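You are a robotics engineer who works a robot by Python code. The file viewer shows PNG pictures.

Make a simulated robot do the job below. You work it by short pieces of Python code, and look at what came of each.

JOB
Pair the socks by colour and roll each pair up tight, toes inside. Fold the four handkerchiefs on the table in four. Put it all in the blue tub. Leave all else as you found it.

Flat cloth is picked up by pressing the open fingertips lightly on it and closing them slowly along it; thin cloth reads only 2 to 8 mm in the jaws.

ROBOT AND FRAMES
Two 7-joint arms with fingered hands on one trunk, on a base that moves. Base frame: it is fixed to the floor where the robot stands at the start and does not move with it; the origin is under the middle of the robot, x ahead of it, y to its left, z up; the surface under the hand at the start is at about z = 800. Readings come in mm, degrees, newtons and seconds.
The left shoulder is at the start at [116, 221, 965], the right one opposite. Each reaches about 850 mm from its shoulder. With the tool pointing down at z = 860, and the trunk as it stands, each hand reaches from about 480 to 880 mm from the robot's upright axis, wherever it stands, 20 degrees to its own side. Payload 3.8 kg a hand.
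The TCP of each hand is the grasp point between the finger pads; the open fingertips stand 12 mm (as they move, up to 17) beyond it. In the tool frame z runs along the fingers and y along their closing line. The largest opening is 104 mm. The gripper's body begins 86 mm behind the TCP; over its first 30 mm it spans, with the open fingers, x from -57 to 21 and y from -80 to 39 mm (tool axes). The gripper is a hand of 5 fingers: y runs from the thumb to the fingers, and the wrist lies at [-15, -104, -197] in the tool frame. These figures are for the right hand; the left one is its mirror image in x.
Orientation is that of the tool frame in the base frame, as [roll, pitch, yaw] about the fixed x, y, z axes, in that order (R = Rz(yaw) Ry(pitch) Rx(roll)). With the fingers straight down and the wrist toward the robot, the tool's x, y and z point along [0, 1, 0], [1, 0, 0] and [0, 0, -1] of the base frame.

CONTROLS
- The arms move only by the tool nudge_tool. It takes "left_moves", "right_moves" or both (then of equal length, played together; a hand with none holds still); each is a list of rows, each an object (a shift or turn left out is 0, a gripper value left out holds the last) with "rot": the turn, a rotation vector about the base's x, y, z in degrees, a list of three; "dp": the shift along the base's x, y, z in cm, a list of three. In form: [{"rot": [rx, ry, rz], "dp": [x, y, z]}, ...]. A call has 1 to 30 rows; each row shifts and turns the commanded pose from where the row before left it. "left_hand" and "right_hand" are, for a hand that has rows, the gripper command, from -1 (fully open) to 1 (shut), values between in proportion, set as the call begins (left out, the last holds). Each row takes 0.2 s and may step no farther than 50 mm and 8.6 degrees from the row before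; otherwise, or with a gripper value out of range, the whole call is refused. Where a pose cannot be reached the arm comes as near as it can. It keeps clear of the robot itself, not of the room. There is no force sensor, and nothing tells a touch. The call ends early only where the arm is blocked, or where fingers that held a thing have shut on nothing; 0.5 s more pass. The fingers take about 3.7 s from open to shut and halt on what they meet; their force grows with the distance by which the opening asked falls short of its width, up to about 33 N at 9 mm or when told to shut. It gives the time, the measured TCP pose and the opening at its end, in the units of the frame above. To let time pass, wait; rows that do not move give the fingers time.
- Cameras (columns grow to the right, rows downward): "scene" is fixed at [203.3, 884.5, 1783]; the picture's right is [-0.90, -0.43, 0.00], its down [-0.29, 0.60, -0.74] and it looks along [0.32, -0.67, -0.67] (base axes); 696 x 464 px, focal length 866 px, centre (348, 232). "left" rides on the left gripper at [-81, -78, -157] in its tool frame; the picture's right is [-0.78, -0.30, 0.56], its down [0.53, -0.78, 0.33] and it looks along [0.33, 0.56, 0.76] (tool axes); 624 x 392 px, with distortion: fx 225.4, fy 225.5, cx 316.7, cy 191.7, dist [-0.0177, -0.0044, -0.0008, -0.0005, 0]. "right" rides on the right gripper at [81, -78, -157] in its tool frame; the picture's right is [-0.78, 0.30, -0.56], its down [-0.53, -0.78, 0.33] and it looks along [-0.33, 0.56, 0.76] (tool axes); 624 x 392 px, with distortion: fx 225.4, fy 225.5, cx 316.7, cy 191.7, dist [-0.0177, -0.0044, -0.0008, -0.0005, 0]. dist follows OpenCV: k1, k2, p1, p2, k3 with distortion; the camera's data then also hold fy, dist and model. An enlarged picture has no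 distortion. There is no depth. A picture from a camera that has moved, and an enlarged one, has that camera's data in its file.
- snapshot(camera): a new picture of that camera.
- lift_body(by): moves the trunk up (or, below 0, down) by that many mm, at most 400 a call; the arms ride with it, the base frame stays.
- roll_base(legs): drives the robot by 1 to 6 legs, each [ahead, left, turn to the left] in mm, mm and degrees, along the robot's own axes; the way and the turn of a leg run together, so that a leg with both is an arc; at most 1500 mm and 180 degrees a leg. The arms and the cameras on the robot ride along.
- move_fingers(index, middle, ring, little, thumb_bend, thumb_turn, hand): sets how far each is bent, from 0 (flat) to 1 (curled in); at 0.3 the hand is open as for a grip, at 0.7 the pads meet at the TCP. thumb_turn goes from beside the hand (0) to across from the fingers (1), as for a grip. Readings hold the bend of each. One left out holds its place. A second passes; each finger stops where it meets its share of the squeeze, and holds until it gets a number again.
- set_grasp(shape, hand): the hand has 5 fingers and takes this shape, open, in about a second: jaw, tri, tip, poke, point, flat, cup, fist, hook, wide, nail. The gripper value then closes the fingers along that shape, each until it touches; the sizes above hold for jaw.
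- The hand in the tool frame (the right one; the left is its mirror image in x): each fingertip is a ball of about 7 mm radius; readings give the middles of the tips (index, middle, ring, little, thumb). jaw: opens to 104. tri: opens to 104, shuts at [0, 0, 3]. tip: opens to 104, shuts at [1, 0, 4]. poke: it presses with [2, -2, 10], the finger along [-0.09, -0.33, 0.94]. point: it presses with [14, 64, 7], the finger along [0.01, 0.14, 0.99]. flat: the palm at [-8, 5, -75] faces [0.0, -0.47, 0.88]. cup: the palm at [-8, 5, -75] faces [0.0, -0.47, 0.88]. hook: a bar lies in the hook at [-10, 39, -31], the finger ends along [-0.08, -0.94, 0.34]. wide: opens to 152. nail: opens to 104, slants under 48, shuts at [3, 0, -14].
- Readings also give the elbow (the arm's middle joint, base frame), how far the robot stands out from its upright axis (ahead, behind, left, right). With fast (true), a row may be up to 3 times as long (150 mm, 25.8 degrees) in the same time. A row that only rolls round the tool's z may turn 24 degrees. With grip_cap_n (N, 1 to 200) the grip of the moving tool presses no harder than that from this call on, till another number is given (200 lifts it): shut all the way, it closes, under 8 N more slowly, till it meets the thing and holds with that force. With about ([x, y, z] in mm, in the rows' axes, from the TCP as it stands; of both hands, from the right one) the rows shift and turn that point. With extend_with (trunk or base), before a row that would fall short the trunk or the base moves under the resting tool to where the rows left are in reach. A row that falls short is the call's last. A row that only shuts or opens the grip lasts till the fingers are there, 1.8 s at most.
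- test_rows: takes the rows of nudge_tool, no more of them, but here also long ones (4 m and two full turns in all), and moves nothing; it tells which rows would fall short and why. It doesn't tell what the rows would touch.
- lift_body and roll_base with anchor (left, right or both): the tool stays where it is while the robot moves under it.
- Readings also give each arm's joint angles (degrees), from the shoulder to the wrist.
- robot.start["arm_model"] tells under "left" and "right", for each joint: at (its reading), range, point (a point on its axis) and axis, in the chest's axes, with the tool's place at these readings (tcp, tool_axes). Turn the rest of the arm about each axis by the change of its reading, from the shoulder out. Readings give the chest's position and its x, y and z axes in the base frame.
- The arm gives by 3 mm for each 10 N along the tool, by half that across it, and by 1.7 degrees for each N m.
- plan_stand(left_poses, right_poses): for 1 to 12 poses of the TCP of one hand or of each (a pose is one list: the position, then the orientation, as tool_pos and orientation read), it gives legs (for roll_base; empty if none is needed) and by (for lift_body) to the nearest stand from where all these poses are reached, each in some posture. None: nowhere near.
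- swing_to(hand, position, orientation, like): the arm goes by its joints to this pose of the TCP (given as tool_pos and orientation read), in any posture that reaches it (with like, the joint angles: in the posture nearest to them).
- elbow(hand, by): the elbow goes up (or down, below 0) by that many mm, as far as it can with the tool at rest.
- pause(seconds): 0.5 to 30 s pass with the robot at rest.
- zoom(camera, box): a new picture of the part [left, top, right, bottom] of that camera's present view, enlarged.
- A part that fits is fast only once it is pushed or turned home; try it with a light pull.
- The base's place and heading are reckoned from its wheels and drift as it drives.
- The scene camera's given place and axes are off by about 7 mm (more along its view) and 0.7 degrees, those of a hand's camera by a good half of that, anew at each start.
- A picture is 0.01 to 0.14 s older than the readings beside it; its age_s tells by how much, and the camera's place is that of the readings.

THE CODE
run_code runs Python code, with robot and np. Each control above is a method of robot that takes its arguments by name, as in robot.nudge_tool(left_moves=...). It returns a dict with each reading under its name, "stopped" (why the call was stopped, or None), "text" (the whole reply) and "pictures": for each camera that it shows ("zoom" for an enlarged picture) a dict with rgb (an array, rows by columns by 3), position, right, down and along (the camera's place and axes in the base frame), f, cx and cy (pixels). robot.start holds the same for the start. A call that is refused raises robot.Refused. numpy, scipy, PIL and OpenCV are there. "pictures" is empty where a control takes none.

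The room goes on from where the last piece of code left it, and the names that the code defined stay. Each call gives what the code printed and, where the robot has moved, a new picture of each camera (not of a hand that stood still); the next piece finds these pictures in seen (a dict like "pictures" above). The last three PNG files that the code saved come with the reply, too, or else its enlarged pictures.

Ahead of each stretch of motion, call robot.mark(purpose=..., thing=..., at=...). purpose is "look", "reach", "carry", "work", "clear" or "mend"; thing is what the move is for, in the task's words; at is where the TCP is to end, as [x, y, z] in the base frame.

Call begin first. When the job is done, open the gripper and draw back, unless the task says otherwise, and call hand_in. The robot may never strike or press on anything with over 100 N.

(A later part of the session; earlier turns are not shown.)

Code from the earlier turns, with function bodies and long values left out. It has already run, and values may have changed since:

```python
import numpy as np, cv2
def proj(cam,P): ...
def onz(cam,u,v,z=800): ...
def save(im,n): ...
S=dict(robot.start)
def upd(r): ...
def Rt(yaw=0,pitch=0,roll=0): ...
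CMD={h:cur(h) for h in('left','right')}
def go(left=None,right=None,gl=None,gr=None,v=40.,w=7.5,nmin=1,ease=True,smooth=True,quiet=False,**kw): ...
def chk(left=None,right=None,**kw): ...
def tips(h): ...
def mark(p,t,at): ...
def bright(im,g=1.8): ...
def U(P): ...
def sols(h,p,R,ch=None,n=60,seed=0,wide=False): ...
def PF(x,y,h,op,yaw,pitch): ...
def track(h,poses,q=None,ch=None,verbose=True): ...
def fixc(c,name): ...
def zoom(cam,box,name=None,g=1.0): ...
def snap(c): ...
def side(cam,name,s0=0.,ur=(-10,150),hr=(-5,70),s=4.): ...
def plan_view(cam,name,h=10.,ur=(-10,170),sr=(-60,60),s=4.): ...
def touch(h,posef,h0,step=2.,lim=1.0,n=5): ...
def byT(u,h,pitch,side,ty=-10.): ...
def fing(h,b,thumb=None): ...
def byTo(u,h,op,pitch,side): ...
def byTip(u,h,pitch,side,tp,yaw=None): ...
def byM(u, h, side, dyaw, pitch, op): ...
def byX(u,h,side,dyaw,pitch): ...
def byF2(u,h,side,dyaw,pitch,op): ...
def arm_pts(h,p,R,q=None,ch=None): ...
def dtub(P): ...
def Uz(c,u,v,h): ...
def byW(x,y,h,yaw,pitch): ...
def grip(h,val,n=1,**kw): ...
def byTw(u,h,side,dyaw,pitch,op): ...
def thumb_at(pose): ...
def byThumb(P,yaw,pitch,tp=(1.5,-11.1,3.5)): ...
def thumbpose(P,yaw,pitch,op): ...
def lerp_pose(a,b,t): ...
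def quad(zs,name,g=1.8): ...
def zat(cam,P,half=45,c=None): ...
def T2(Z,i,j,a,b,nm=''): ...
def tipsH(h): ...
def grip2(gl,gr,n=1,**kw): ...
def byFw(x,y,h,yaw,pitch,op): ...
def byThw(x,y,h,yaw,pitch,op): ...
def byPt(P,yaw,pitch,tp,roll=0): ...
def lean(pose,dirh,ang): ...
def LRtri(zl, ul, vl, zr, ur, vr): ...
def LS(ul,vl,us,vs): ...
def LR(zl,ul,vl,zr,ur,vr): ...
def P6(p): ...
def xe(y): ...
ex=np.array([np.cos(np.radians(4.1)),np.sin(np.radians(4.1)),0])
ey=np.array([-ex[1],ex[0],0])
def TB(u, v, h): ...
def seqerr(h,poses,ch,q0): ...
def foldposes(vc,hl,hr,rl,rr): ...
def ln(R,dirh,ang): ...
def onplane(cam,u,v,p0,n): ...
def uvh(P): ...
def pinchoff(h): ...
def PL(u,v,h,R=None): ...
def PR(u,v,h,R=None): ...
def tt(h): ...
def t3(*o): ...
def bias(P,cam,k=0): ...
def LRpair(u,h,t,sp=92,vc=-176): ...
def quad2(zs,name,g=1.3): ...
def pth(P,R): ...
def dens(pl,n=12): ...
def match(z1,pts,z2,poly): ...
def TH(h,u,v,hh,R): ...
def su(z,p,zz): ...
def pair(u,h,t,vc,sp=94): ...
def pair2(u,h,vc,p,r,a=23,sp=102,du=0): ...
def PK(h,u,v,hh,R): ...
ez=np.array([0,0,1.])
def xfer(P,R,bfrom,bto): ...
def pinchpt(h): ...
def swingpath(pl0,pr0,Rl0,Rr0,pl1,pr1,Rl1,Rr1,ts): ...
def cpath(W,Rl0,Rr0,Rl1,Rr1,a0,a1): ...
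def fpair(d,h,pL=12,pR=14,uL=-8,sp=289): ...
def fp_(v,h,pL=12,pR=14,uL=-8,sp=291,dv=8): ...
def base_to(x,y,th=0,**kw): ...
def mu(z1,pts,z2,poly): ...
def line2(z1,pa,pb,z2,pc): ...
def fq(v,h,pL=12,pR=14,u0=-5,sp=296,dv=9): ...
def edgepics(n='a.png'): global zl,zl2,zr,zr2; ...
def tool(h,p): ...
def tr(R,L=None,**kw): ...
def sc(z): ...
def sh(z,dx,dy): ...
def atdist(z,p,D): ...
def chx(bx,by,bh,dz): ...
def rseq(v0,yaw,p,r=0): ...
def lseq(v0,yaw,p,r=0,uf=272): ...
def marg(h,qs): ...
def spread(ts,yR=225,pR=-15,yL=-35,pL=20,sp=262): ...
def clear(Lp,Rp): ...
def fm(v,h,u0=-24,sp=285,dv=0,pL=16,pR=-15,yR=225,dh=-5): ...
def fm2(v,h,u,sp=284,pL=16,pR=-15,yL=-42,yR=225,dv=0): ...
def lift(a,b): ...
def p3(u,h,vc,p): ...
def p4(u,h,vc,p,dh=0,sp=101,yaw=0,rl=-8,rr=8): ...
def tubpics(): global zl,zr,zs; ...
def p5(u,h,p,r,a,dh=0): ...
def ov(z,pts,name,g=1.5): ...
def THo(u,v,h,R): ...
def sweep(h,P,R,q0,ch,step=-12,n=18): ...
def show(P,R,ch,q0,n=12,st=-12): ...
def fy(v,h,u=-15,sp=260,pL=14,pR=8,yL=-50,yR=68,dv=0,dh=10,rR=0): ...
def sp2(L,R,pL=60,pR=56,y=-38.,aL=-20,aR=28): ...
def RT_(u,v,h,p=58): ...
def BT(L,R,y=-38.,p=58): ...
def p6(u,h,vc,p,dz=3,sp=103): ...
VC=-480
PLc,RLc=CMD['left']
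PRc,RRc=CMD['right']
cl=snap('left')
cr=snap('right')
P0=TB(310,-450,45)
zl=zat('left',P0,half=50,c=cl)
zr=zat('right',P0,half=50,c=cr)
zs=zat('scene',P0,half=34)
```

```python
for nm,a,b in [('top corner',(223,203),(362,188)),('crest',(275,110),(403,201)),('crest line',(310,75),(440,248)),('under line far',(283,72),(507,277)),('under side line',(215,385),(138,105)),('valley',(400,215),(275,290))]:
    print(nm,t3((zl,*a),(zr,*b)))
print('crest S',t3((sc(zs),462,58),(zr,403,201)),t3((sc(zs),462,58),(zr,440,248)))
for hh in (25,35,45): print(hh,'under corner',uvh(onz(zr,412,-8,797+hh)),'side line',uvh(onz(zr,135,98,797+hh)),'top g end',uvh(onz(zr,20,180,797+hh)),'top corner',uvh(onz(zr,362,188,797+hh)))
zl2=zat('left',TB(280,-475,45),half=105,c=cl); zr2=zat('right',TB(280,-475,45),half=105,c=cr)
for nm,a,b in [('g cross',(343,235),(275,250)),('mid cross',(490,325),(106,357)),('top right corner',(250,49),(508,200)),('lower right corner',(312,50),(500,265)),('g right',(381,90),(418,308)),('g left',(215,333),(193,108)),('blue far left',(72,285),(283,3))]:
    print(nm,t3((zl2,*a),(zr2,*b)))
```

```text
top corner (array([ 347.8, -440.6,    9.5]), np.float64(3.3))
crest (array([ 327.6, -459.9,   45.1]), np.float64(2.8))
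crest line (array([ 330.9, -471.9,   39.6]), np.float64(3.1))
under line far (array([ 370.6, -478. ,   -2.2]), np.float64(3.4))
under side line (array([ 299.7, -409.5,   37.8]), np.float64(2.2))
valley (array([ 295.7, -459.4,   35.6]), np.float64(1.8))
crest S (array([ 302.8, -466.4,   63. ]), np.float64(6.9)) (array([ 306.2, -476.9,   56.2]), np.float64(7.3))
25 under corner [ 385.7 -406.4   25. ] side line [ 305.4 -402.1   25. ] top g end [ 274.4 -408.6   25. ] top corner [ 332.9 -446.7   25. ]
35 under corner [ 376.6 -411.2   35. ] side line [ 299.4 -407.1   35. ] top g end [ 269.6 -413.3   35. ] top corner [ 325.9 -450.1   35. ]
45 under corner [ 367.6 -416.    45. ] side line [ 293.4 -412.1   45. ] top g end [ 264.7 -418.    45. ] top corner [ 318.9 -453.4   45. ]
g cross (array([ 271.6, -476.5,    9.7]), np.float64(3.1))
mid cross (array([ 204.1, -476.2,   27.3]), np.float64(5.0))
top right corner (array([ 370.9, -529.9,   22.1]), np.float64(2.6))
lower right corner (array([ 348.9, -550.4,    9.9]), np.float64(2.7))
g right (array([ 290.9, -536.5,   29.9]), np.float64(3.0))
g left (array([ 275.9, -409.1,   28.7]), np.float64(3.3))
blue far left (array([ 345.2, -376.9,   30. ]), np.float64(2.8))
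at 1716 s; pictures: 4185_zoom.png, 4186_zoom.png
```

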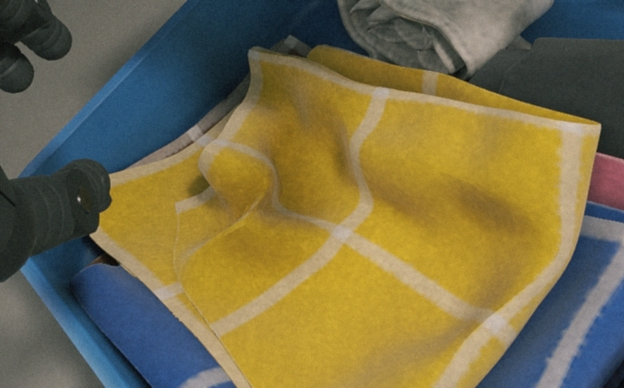

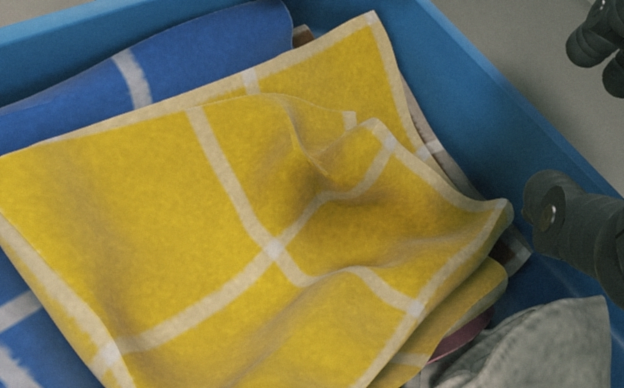

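```python
mark('work','yellow handkerchief',TB(328,-415,38))
upd(robot.set_grasp(shape='poke',hand='left'))
print(np.round(tt('left')))
oi=tt('left')[0].copy()
RP=Rt(-22,27,0)
def PI_(u,v,h): return (TB(u,v,h)-RP@oi,RP)
PRc,RRc=CMD['right']
WL=[PI_(296,-436,110),PI_(308,-445,62)]; WR=[(PRc-25*ey+5*ez,RRc),(PRc-40*ey+10*ez,RRc)]
print([clear(a,b).min() for a,b in zip(WL,WR)])
if chk(WL,WR,v=14,w=4):
    go(WL,WR,v=14,w=4)
    print([uvh(p) for p in tips('left')])
    P0=TB(310,-447,42)
    zl=zat('left',P0,half=60); zr=zat('right',P0,half=50); zs=zat('scene',P0,half=40)
    save(bright(zl['rgb'],1.2),'a.png'); save(bright(zr['rgb'],1.2),'b.png'); save(bright(zs['rgb'],1.1),'c.png')
```

```text
[[ -2.   5.   4.]
 [ 10.  -3. -43.]
 [ 25.  -7. -51.]
 [ 38.  -8. -57.]
 [-13.  -1. -38.]]
[np.int64(142), np.int64(173)]
8 rows: every row is in reach
left fingertips at the last pose, as now bent (base frame): [[722.0, -422.0, 860.0], [701.0, -400.0, 899.0], [700.0, -383.0, 904.0], [702.0, -370.0, 908.0], [698.0, -422.0, 894.0]]
right fingertips at the last pose, as now bent (base frame): [[741.0, -531.0, 971.0], [748.0, -547.0, 968.0], [747.0, -566.0, 966.0], [755.0, -582.0, 977.0], [700.0, -561.0, 957.0]]
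left: tcp [ 718.  -417.5  860.8] err [-1.5  1.7  0. ] rot [-0.   0.2 -0. ] open 0.0 elbow [ 365.  -70. 1041.] q [ 90   8 -92  68  23 -40  70]
right: tcp [ 705.2 -560.2  960.5] err [-1.  0.  1.] rot [ 0.3 -0.2 -0.3] open 36.7 elbow [ 294. -687.  969.] q [ 62  35 -16  76  67 -72 -19]
[array([ 303. , -441.9,   61.8]), array([ 284. , -419.9,  103.6]), array([ 285.2, -402.7,  109.2]), array([ 286.2, -390.3,  115.5]), array([ 280.6, -435.5,   99.5])]
at 1719 s; pictures: scene, right, left, a.png, b.png, c.png
```

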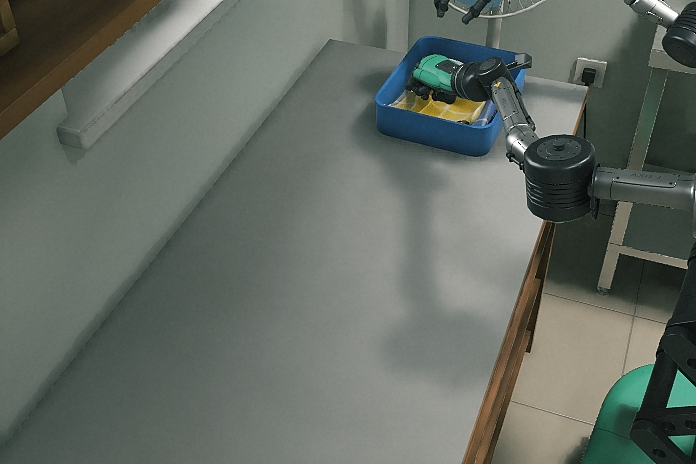

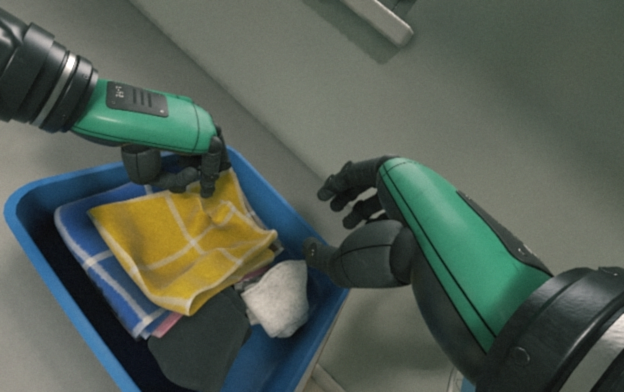

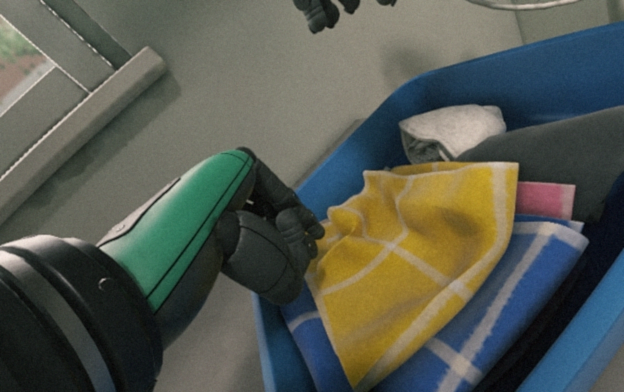

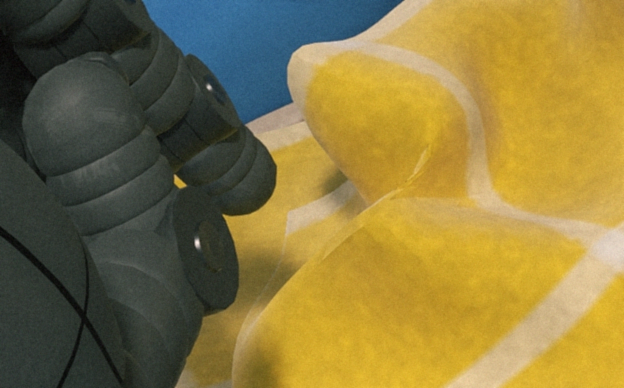

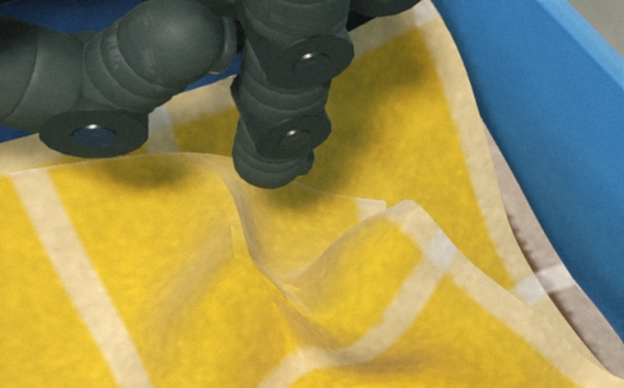

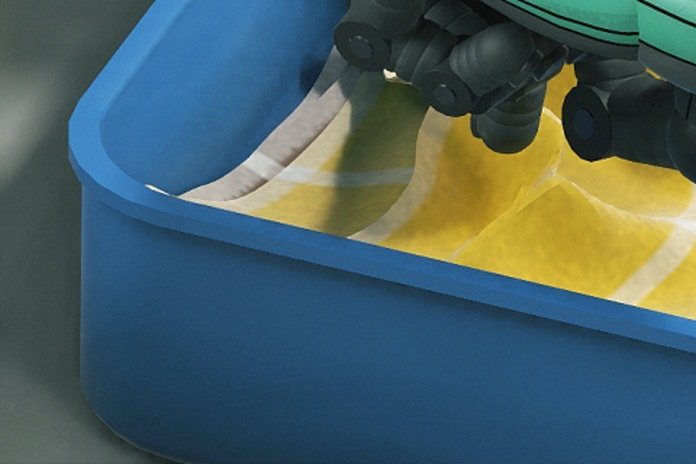

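```python
for nm,a,b in [('top corner',(176,203),(288,211)),('crest line',(220,145),(365,48)),('crease',(262,193),(415,180)),('g cross',(343,235),(615,245)),('hem foot',(211,188),(352,183))]:
    print(nm,t3((zl2,*a),(zl,*b)))
print('corner L/R',t3((zl,288,211),(zr,385,201)))
oi=tt('left')[0].copy(); print(oi,uvh(tips('left')[0]),proj(zl,tips('left')[0]),proj(zr,tips('left')[0]))
```

```text
top corner (array([ 344.9, -440. ,   18.3]), np.float64(0.3))
crest line (array([ 331.5, -473.3,   40.9]), np.float64(1.5))
crease (array([ 299.5, -463.4,   37.1]), np.float64(2.1))
g cross (array([ 267.9, -473.9,   24.8]), np.float64(0.7))
hem foot (array([ 333.1, -455. ,   20.6]), np.float64(1.1))
corner L/R (array([ 338.7, -442.6,   20.4]), np.float64(2.9))
[-2.1  1.   2.7] [ 303.  -441.9   61.8] [236.41433775 169.93569128] [293.29983987 133.1439941 ]
at 1719 s; pictures: none, as the robot has not moved
```

```python
RP=Rt(-22,27,14)
WL=[PI_(322,-441,48),PI_(327,-440,33)]
print([clear(a,CMD['right']).min() for a in WL])
if chk(WL+[PI_(333,-414,30)],None,v=8,w=4):
    go(WL,None,v=7,w=3)
    print([uvh(p) for p in tips('left')],tt('left')[0])
    P0=TB(325,-440,28)
    zl=zat('left',P0,half=60); zr=zat('right',P0,half=50); zs=zat('scene',P0,half=40)
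    save(bright(zl['rgb'],1.2),'a.png'); save(bright(zr['rgb'],1.2),'b.png'); save(bright(zs['rgb'],1.1),'c.png')
```

```text
[np.int64(161), np.int64(161)]
10 rows: every row is in reach
left fingertips at the last pose, as now bent (base frame): [[746.0, -389.0, 828.0], [720.0, -380.0, 871.0], [718.0, -364.0, 880.0], [716.0, -352.0, 888.0], [720.0, -394.0, 863.0]]
left: tcp [ 740.1 -412.7  833.1] err [-1.3  1.8  0.8] rot [-0.4 -0.1 -0.1] open 0.0 elbow [ 360. -121. 1028.] q [ 87  -2 -94  54  14 -46  69]
[array([ 325.8, -438.2,   33.8]), array([ 300.8, -426.6,   76.5]), array([ 299.4, -410.7,   85.2]), array([ 298.4, -399.7,   93.8]), array([ 299.6, -441.3,   69.3])] [-2.1  1.   2.7]
at 1721 s; pictures: scene, left, a.png, b.png, c.png
```

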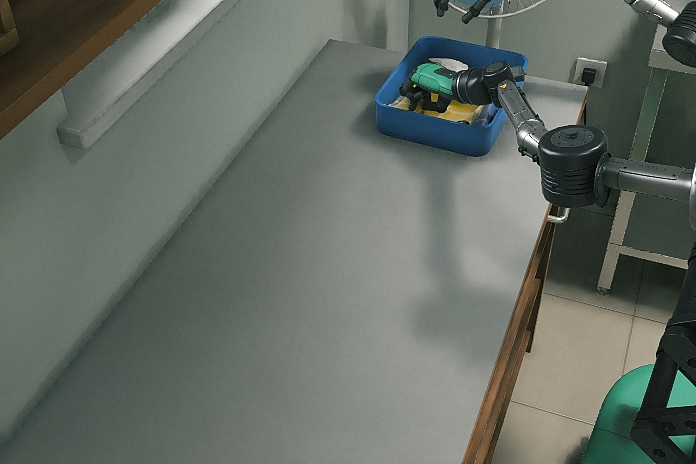

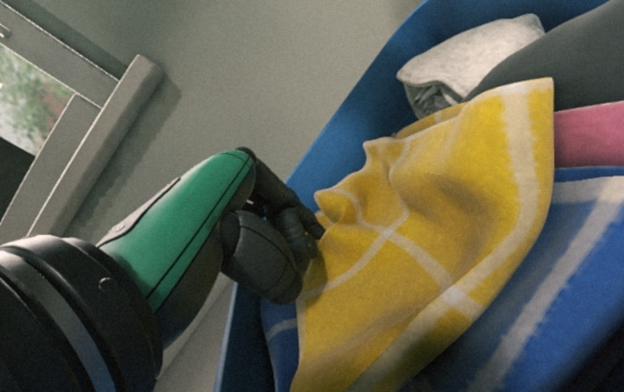

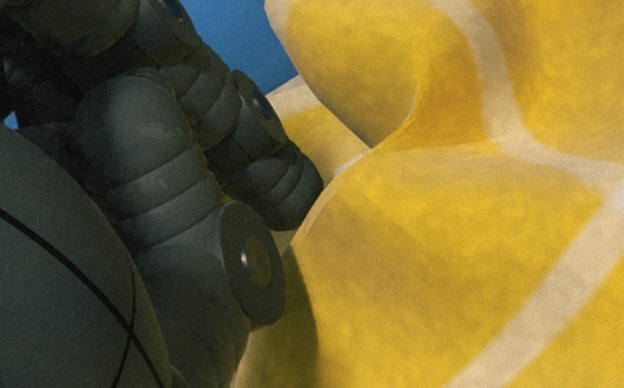

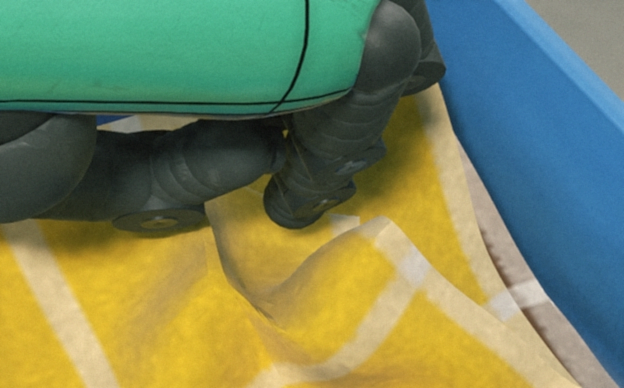

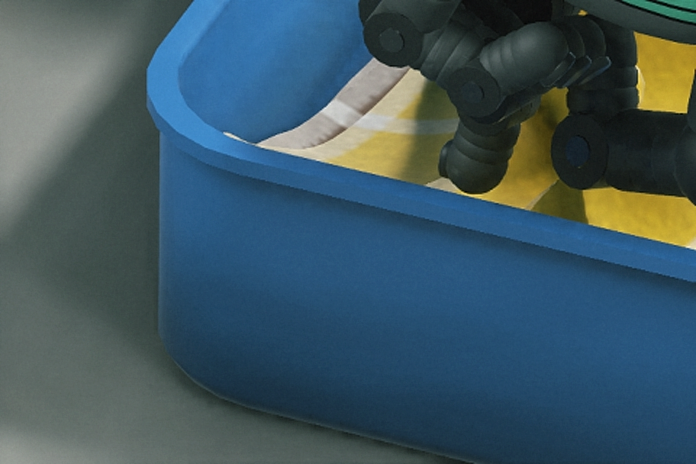

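```python
go([PI_(327,-445,30),PI_(328,-445,25)],None,v=3,w=3)
print(uvh(tips('left')[0]),tt('left')[0])
P0=TB(325,-440,25)
zl=zat('left',P0,half=60); zr=zat('right',P0,half=45); zs=zat('scene',P0,half=40)
save(bright(zl['rgb'],1.2),'a.png'); save(bright(zr['rgb'],1.2),'b.png')
```

```text
left: tcp [ 741.5 -417.7  824.6] err [-1.3  1.7  0.3] rot [-0.3 -0.1 -0.1] open 0.0 elbow [ 358. -130. 1023.] q [ 86  -4 -94  52  13 -45  69]
[ 326.9 -443.2   25.3] [-2.1  1.   2.7]
at 1723 s; pictures: scene, left, a.png, b.png
```

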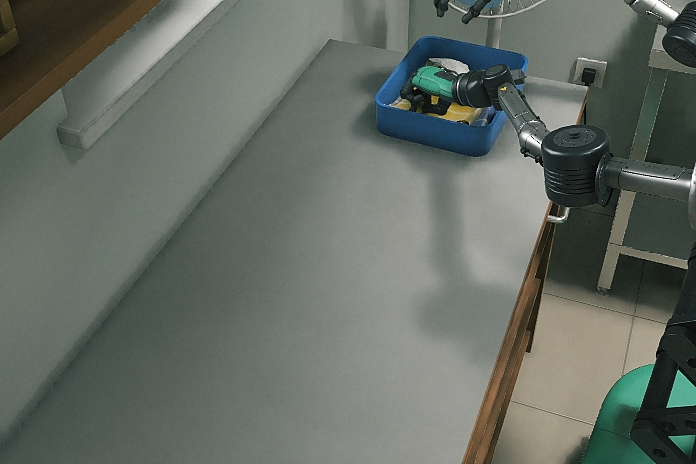

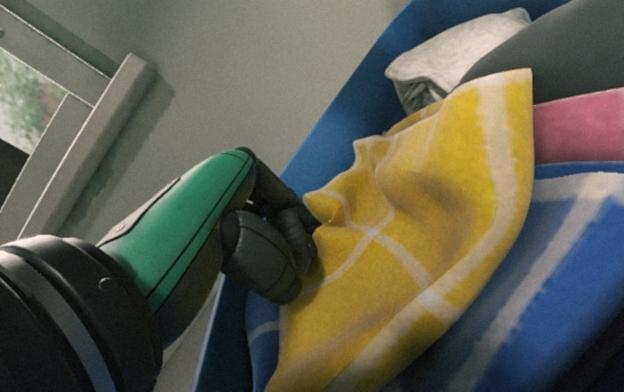

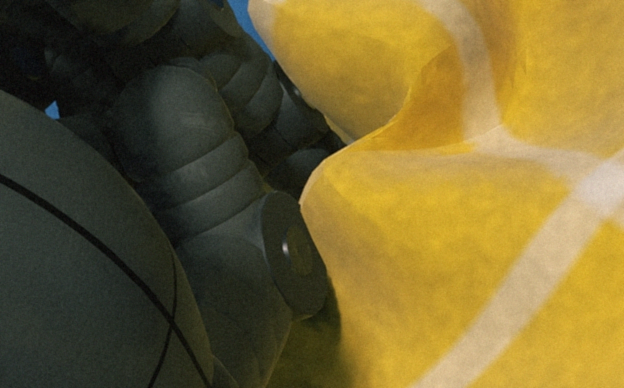

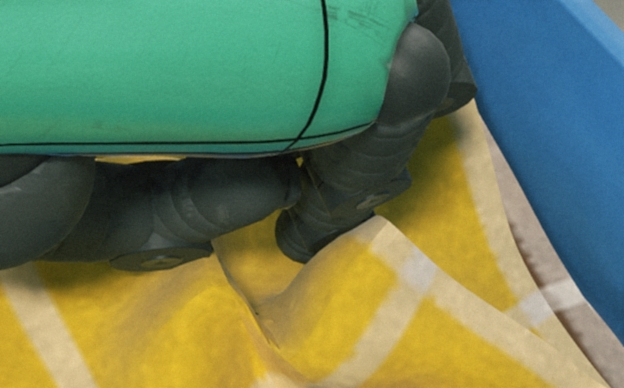

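```python
go([PI_(328,-445,21)],None,v=3,w=3)
print(uvh(tips('left')[0]),tt('left')[0])
go([PI_(330,-433,21)],None,v=3,w=3)
print(uvh(tips('left')[0]),tt('left')[0])
P0=TB(325,-440,25)
zl=zat('left',P0,half=70); zr=zat('right',P0,half=55)
save(bright(zl['rgb'],1.2),'a.png'); save(bright(zr['rgb'],1.2),'b.png')
```

```text
left: tcp [ 742.1 -417.9  821.6] err [-0.7  1.5  1.3] rot [-0.3 -0.1 -0.1] open 0.0 elbow [ 357. -132. 1022.] q [ 86  -4 -94  51  12 -45  69]
[ 327.5 -443.5   22.3] [-2.1  1.   2.7]
left: tcp [ 742.3 -406.6  821.1] err [-1.6  0.7  0.8] rot [-0.3 -0.1 -0.1] open 0.0 elbow [ 358. -119. 1021.] q [ 86  -2 -94  54  12 -45  69]
[ 328.3 -431.6   21.2] [-1.7  0.4  3.1]
at 1725 s; pictures: scene, left, a.png, b.png
```

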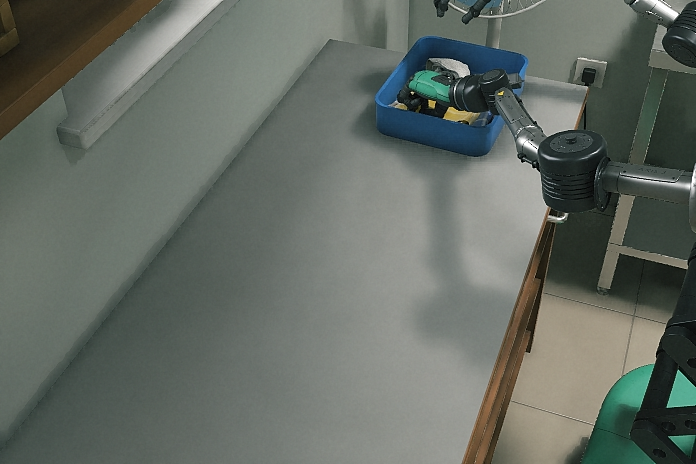

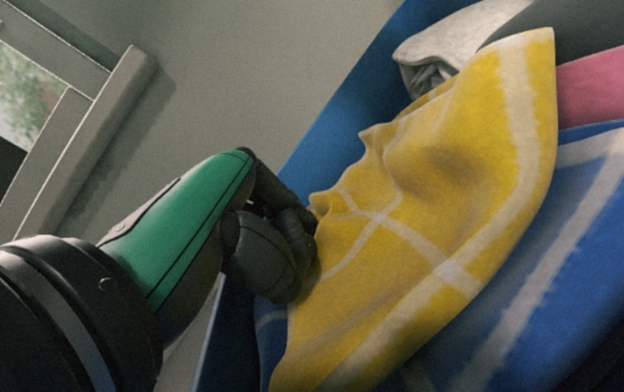

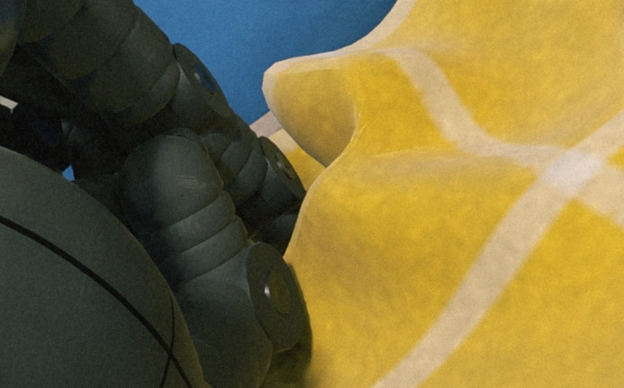

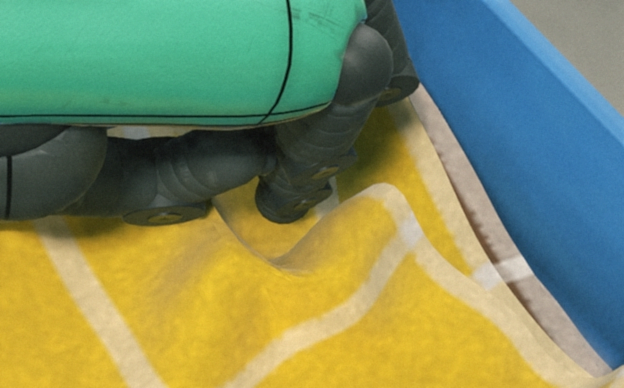

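```python
go([PI_(335,-413,21)],None,v=4,w=3)
print([uvh(p) for p in tips('left')],tt('left')[0])
P0=TB(325,-440,25)
zr0=zat('right',P0,half=65)
go([PI_(334,-414,40),PI_(312,-420,110)],None,v=12,w=3)
cl=snap('left'); cr=snap('right')
zl=zat('left',TB(285,-475,30),half=120,c=cl); zr=zat('right',TB(285,-475,30),half=100,c=cr); zs=zat('scene',TB(275,-480,45),half=62)
quad([zr0,zr],'a.png',1.2); save(bright(zl['rgb'],1.2),'b.png'); save(bright(zs['rgb'],1.2),'c.png')
```

```text
left: tcp [ 745.3 -386.7  821.4] err [-2.1  0.2  1.1] rot [ 0.  -0.1 -0.2] open 0.0 elbow [ 360. -101. 1021.] q [ 86   2 -94  57  12 -45  68]
[array([ 336.4, -413.1,   22.8]), array([ 307.8, -401.3,   64.8]), array([ 306.5, -385.5,   73.7]), array([ 306.2, -375.6,   82.4]), array([ 306.6, -416. ,   57.5])] [-1.2  4.3  3.8]
left: tcp [ 723.7 -394.2  909.5] err [-1.3  1.3  0.2] rot [-0.2 -0.  -0.1] open 0.0 elbow [ 369.  -77. 1059.] q [ 93   7 -90  70  20 -56  63]
624 388
at 1729 s; pictures: scene, left, a.png, b.png, c.png
```

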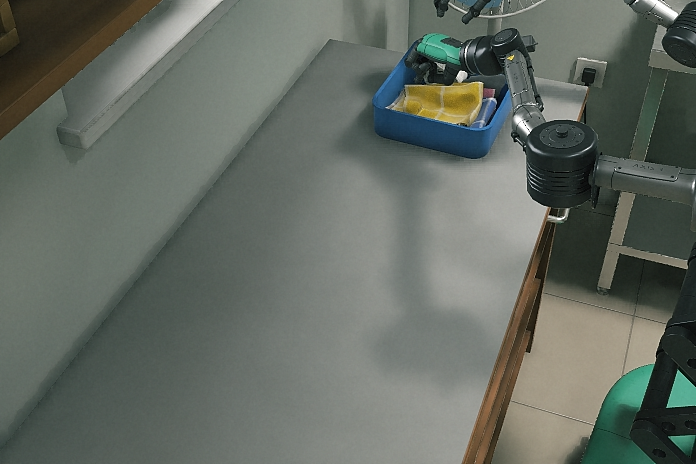

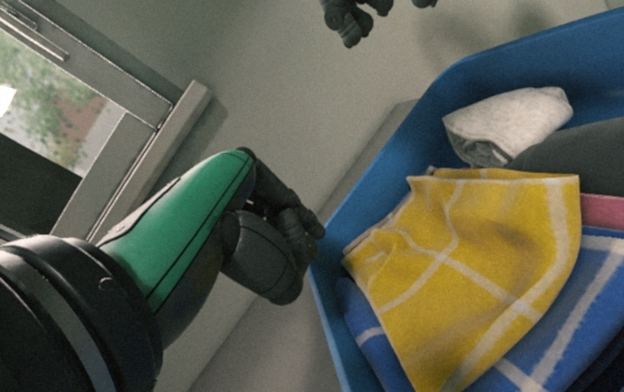

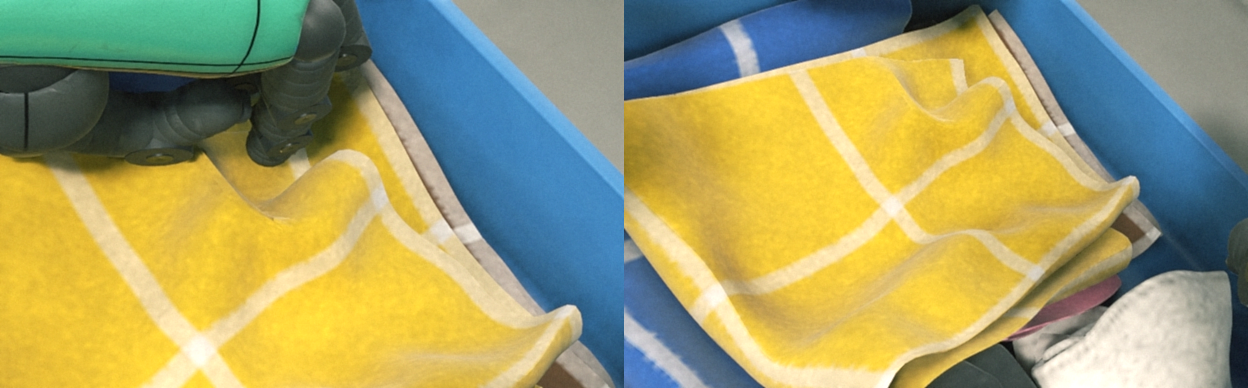

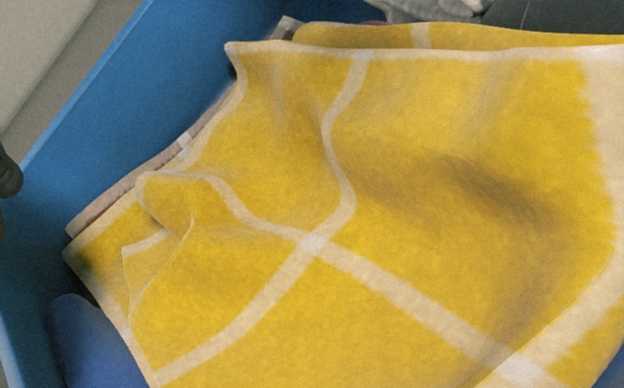

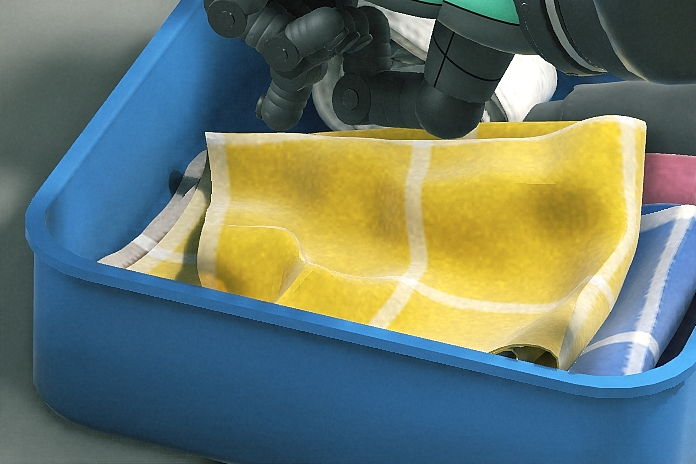

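```python
WL=[(TB(250,-375,170),Rt(-20,27,6)),(TB(120,-270,220),Rt(-14,30,0))]
WR=[(TB(240,-540,195),Rt(27,22,5)),(TB(120,-480,220),Rt(20,30,0))]
print([clear(a,b).min() for a,b in zip(WL,WR)])
mark('clear','blue tub',WR[-1][0])
if chk(WL,WR,v=25,w=4):
    go(WL,WR,gr=-1,v=25,w=4)
    upd(robot.set_grasp(shape='jaw',hand='left'))
    print(S['left_opening'],S['right_opening'])
    cs=snap('scene')
    zs=zat('scene',TB(265,-520,40),half=90,c=cs); zl=zat('left',TB(270,-510,30),half=95); zr=zat('right',TB(270,-510,30),half=105)
    save(bright(zs['rgb'],1.1),'a.png'); save(bright(zl['rgb'],1.2),'b.png'); save(bright(zr['rgb'],1.2),'c.png')
```

```text
[np.int64(133), np.int64(141)]
12 rows: every row is in reach
left fingertips at the last pose, as now bent (base frame): [[525.0, -263.0, 1015.0], [499.0, -245.0, 1056.0], [496.0, -228.0, 1062.0], [495.0, -214.0, 1067.0], [499.0, -260.0, 1051.0]]
right fingertips at the last pose, as now bent (base frame): [[576.0, -451.0, 1038.0], [580.0, -467.0, 1037.0], [575.0, -486.0, 1034.0], [576.0, -503.0, 1046.0], [534.0, -471.0, 1013.0]]
left: tcp [ 523.4 -260.1 1017.5] err [-0.9  1.3  0.5] rot [ 0.1 -0.  -0.1] open 0.0 elbow [ 286.  121. 1092.] q [ 97  50 -79 136  30 -76  75]
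right: tcp [ 538.2 -471.2 1018.5] err [-1.2  0.2  1.5] rot [ 0.2 -0.  -0.2] open 103.0 elbow [ 196. -730.  920.] q [ 34  45  -8 137  40 -73  25]
94.6 103.0
at 1734 s; pictures: scene, right, left, a.png, b.png, c.png
```

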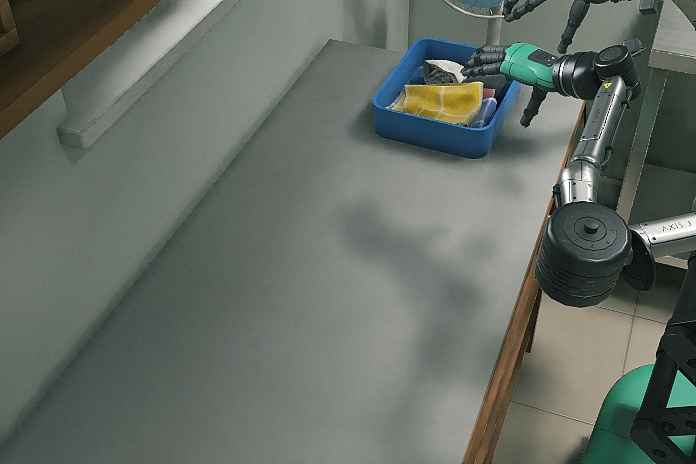

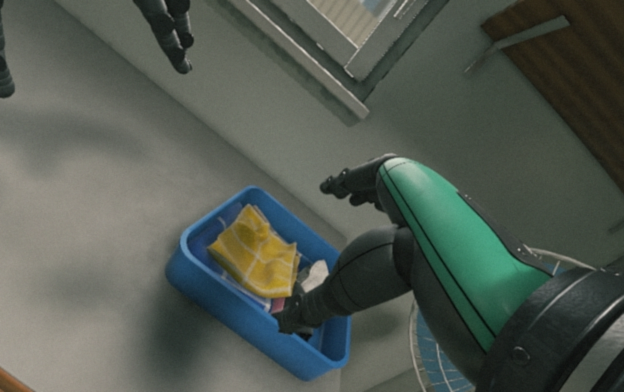

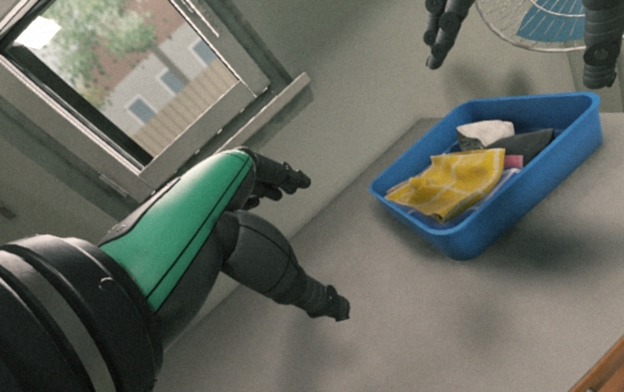

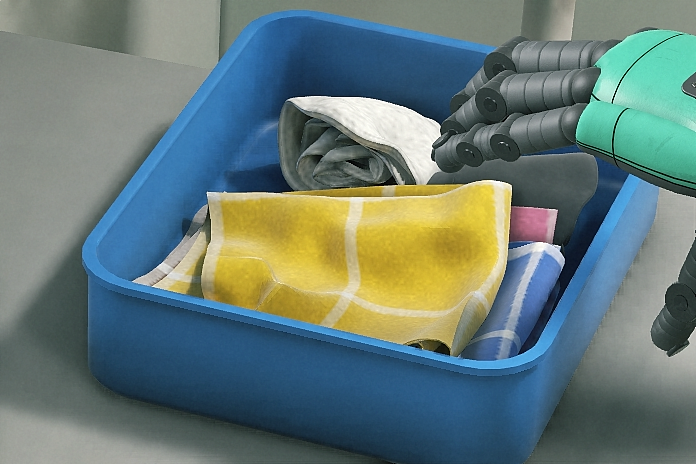

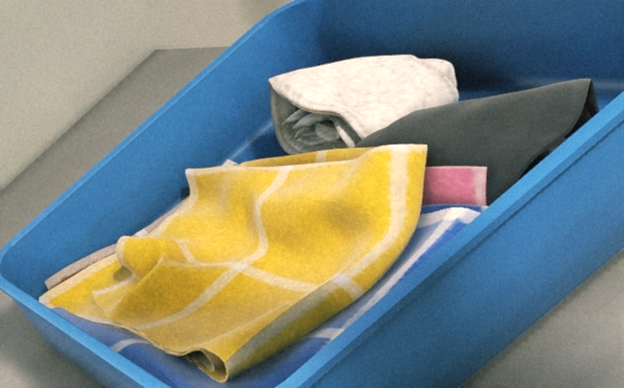

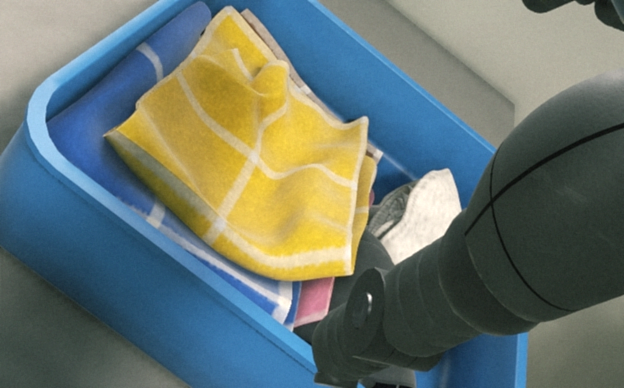

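```python
s0=robot.start['pictures']['scene']['rgb']; s1=snap('scene')
save(s0,'a.png'); save(s1['rgb'],'b.png')
def tubmask(im):
    im=im.astype(int); m=(im[...,2]>im[...,0]+45)&(im[...,2]>im[...,1]+15); m[:25]=0; m[175:]=0; m[:,:360]=0; m[:,545:]=0; return m
for im in (s0,s1['rgb']):
    m=tubmask(im); ys,xs=np.nonzero(m)
    xl=xs.min(); yb=ys.max()
    print('left',xl,ys[xs<=xl+1].mean().round(1),'bottom',xs[ys>=yb-1].mean().round(1),yb, uvh(onz(s1,xl,ys[xs<=xl+1].mean(),865)),uvh(onz(s1,xs[ys>=yb-1].mean(),yb,799)))
```

```text
left 379 100.0 bottom 476.6 152 [ 360.2 -422.3   68. ] [ 161.3 -417.8    2. ]
left 372 100.2 bottom 470.7 151 [ 372.4 -416.9   68. ] [ 172.6 -416.8    2. ]
at 1736 s; pictures: a.png, b.png
```

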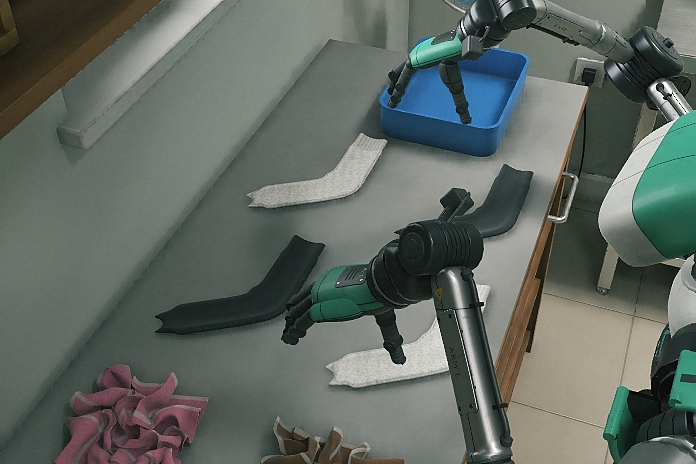

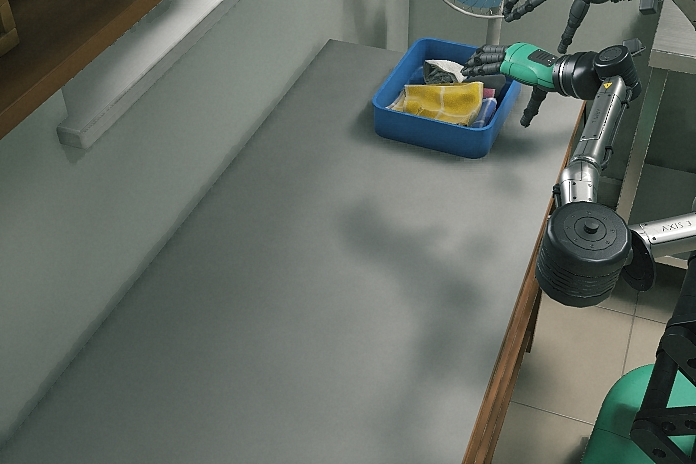

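Request:
hand_in()

```text
Handed in.
```

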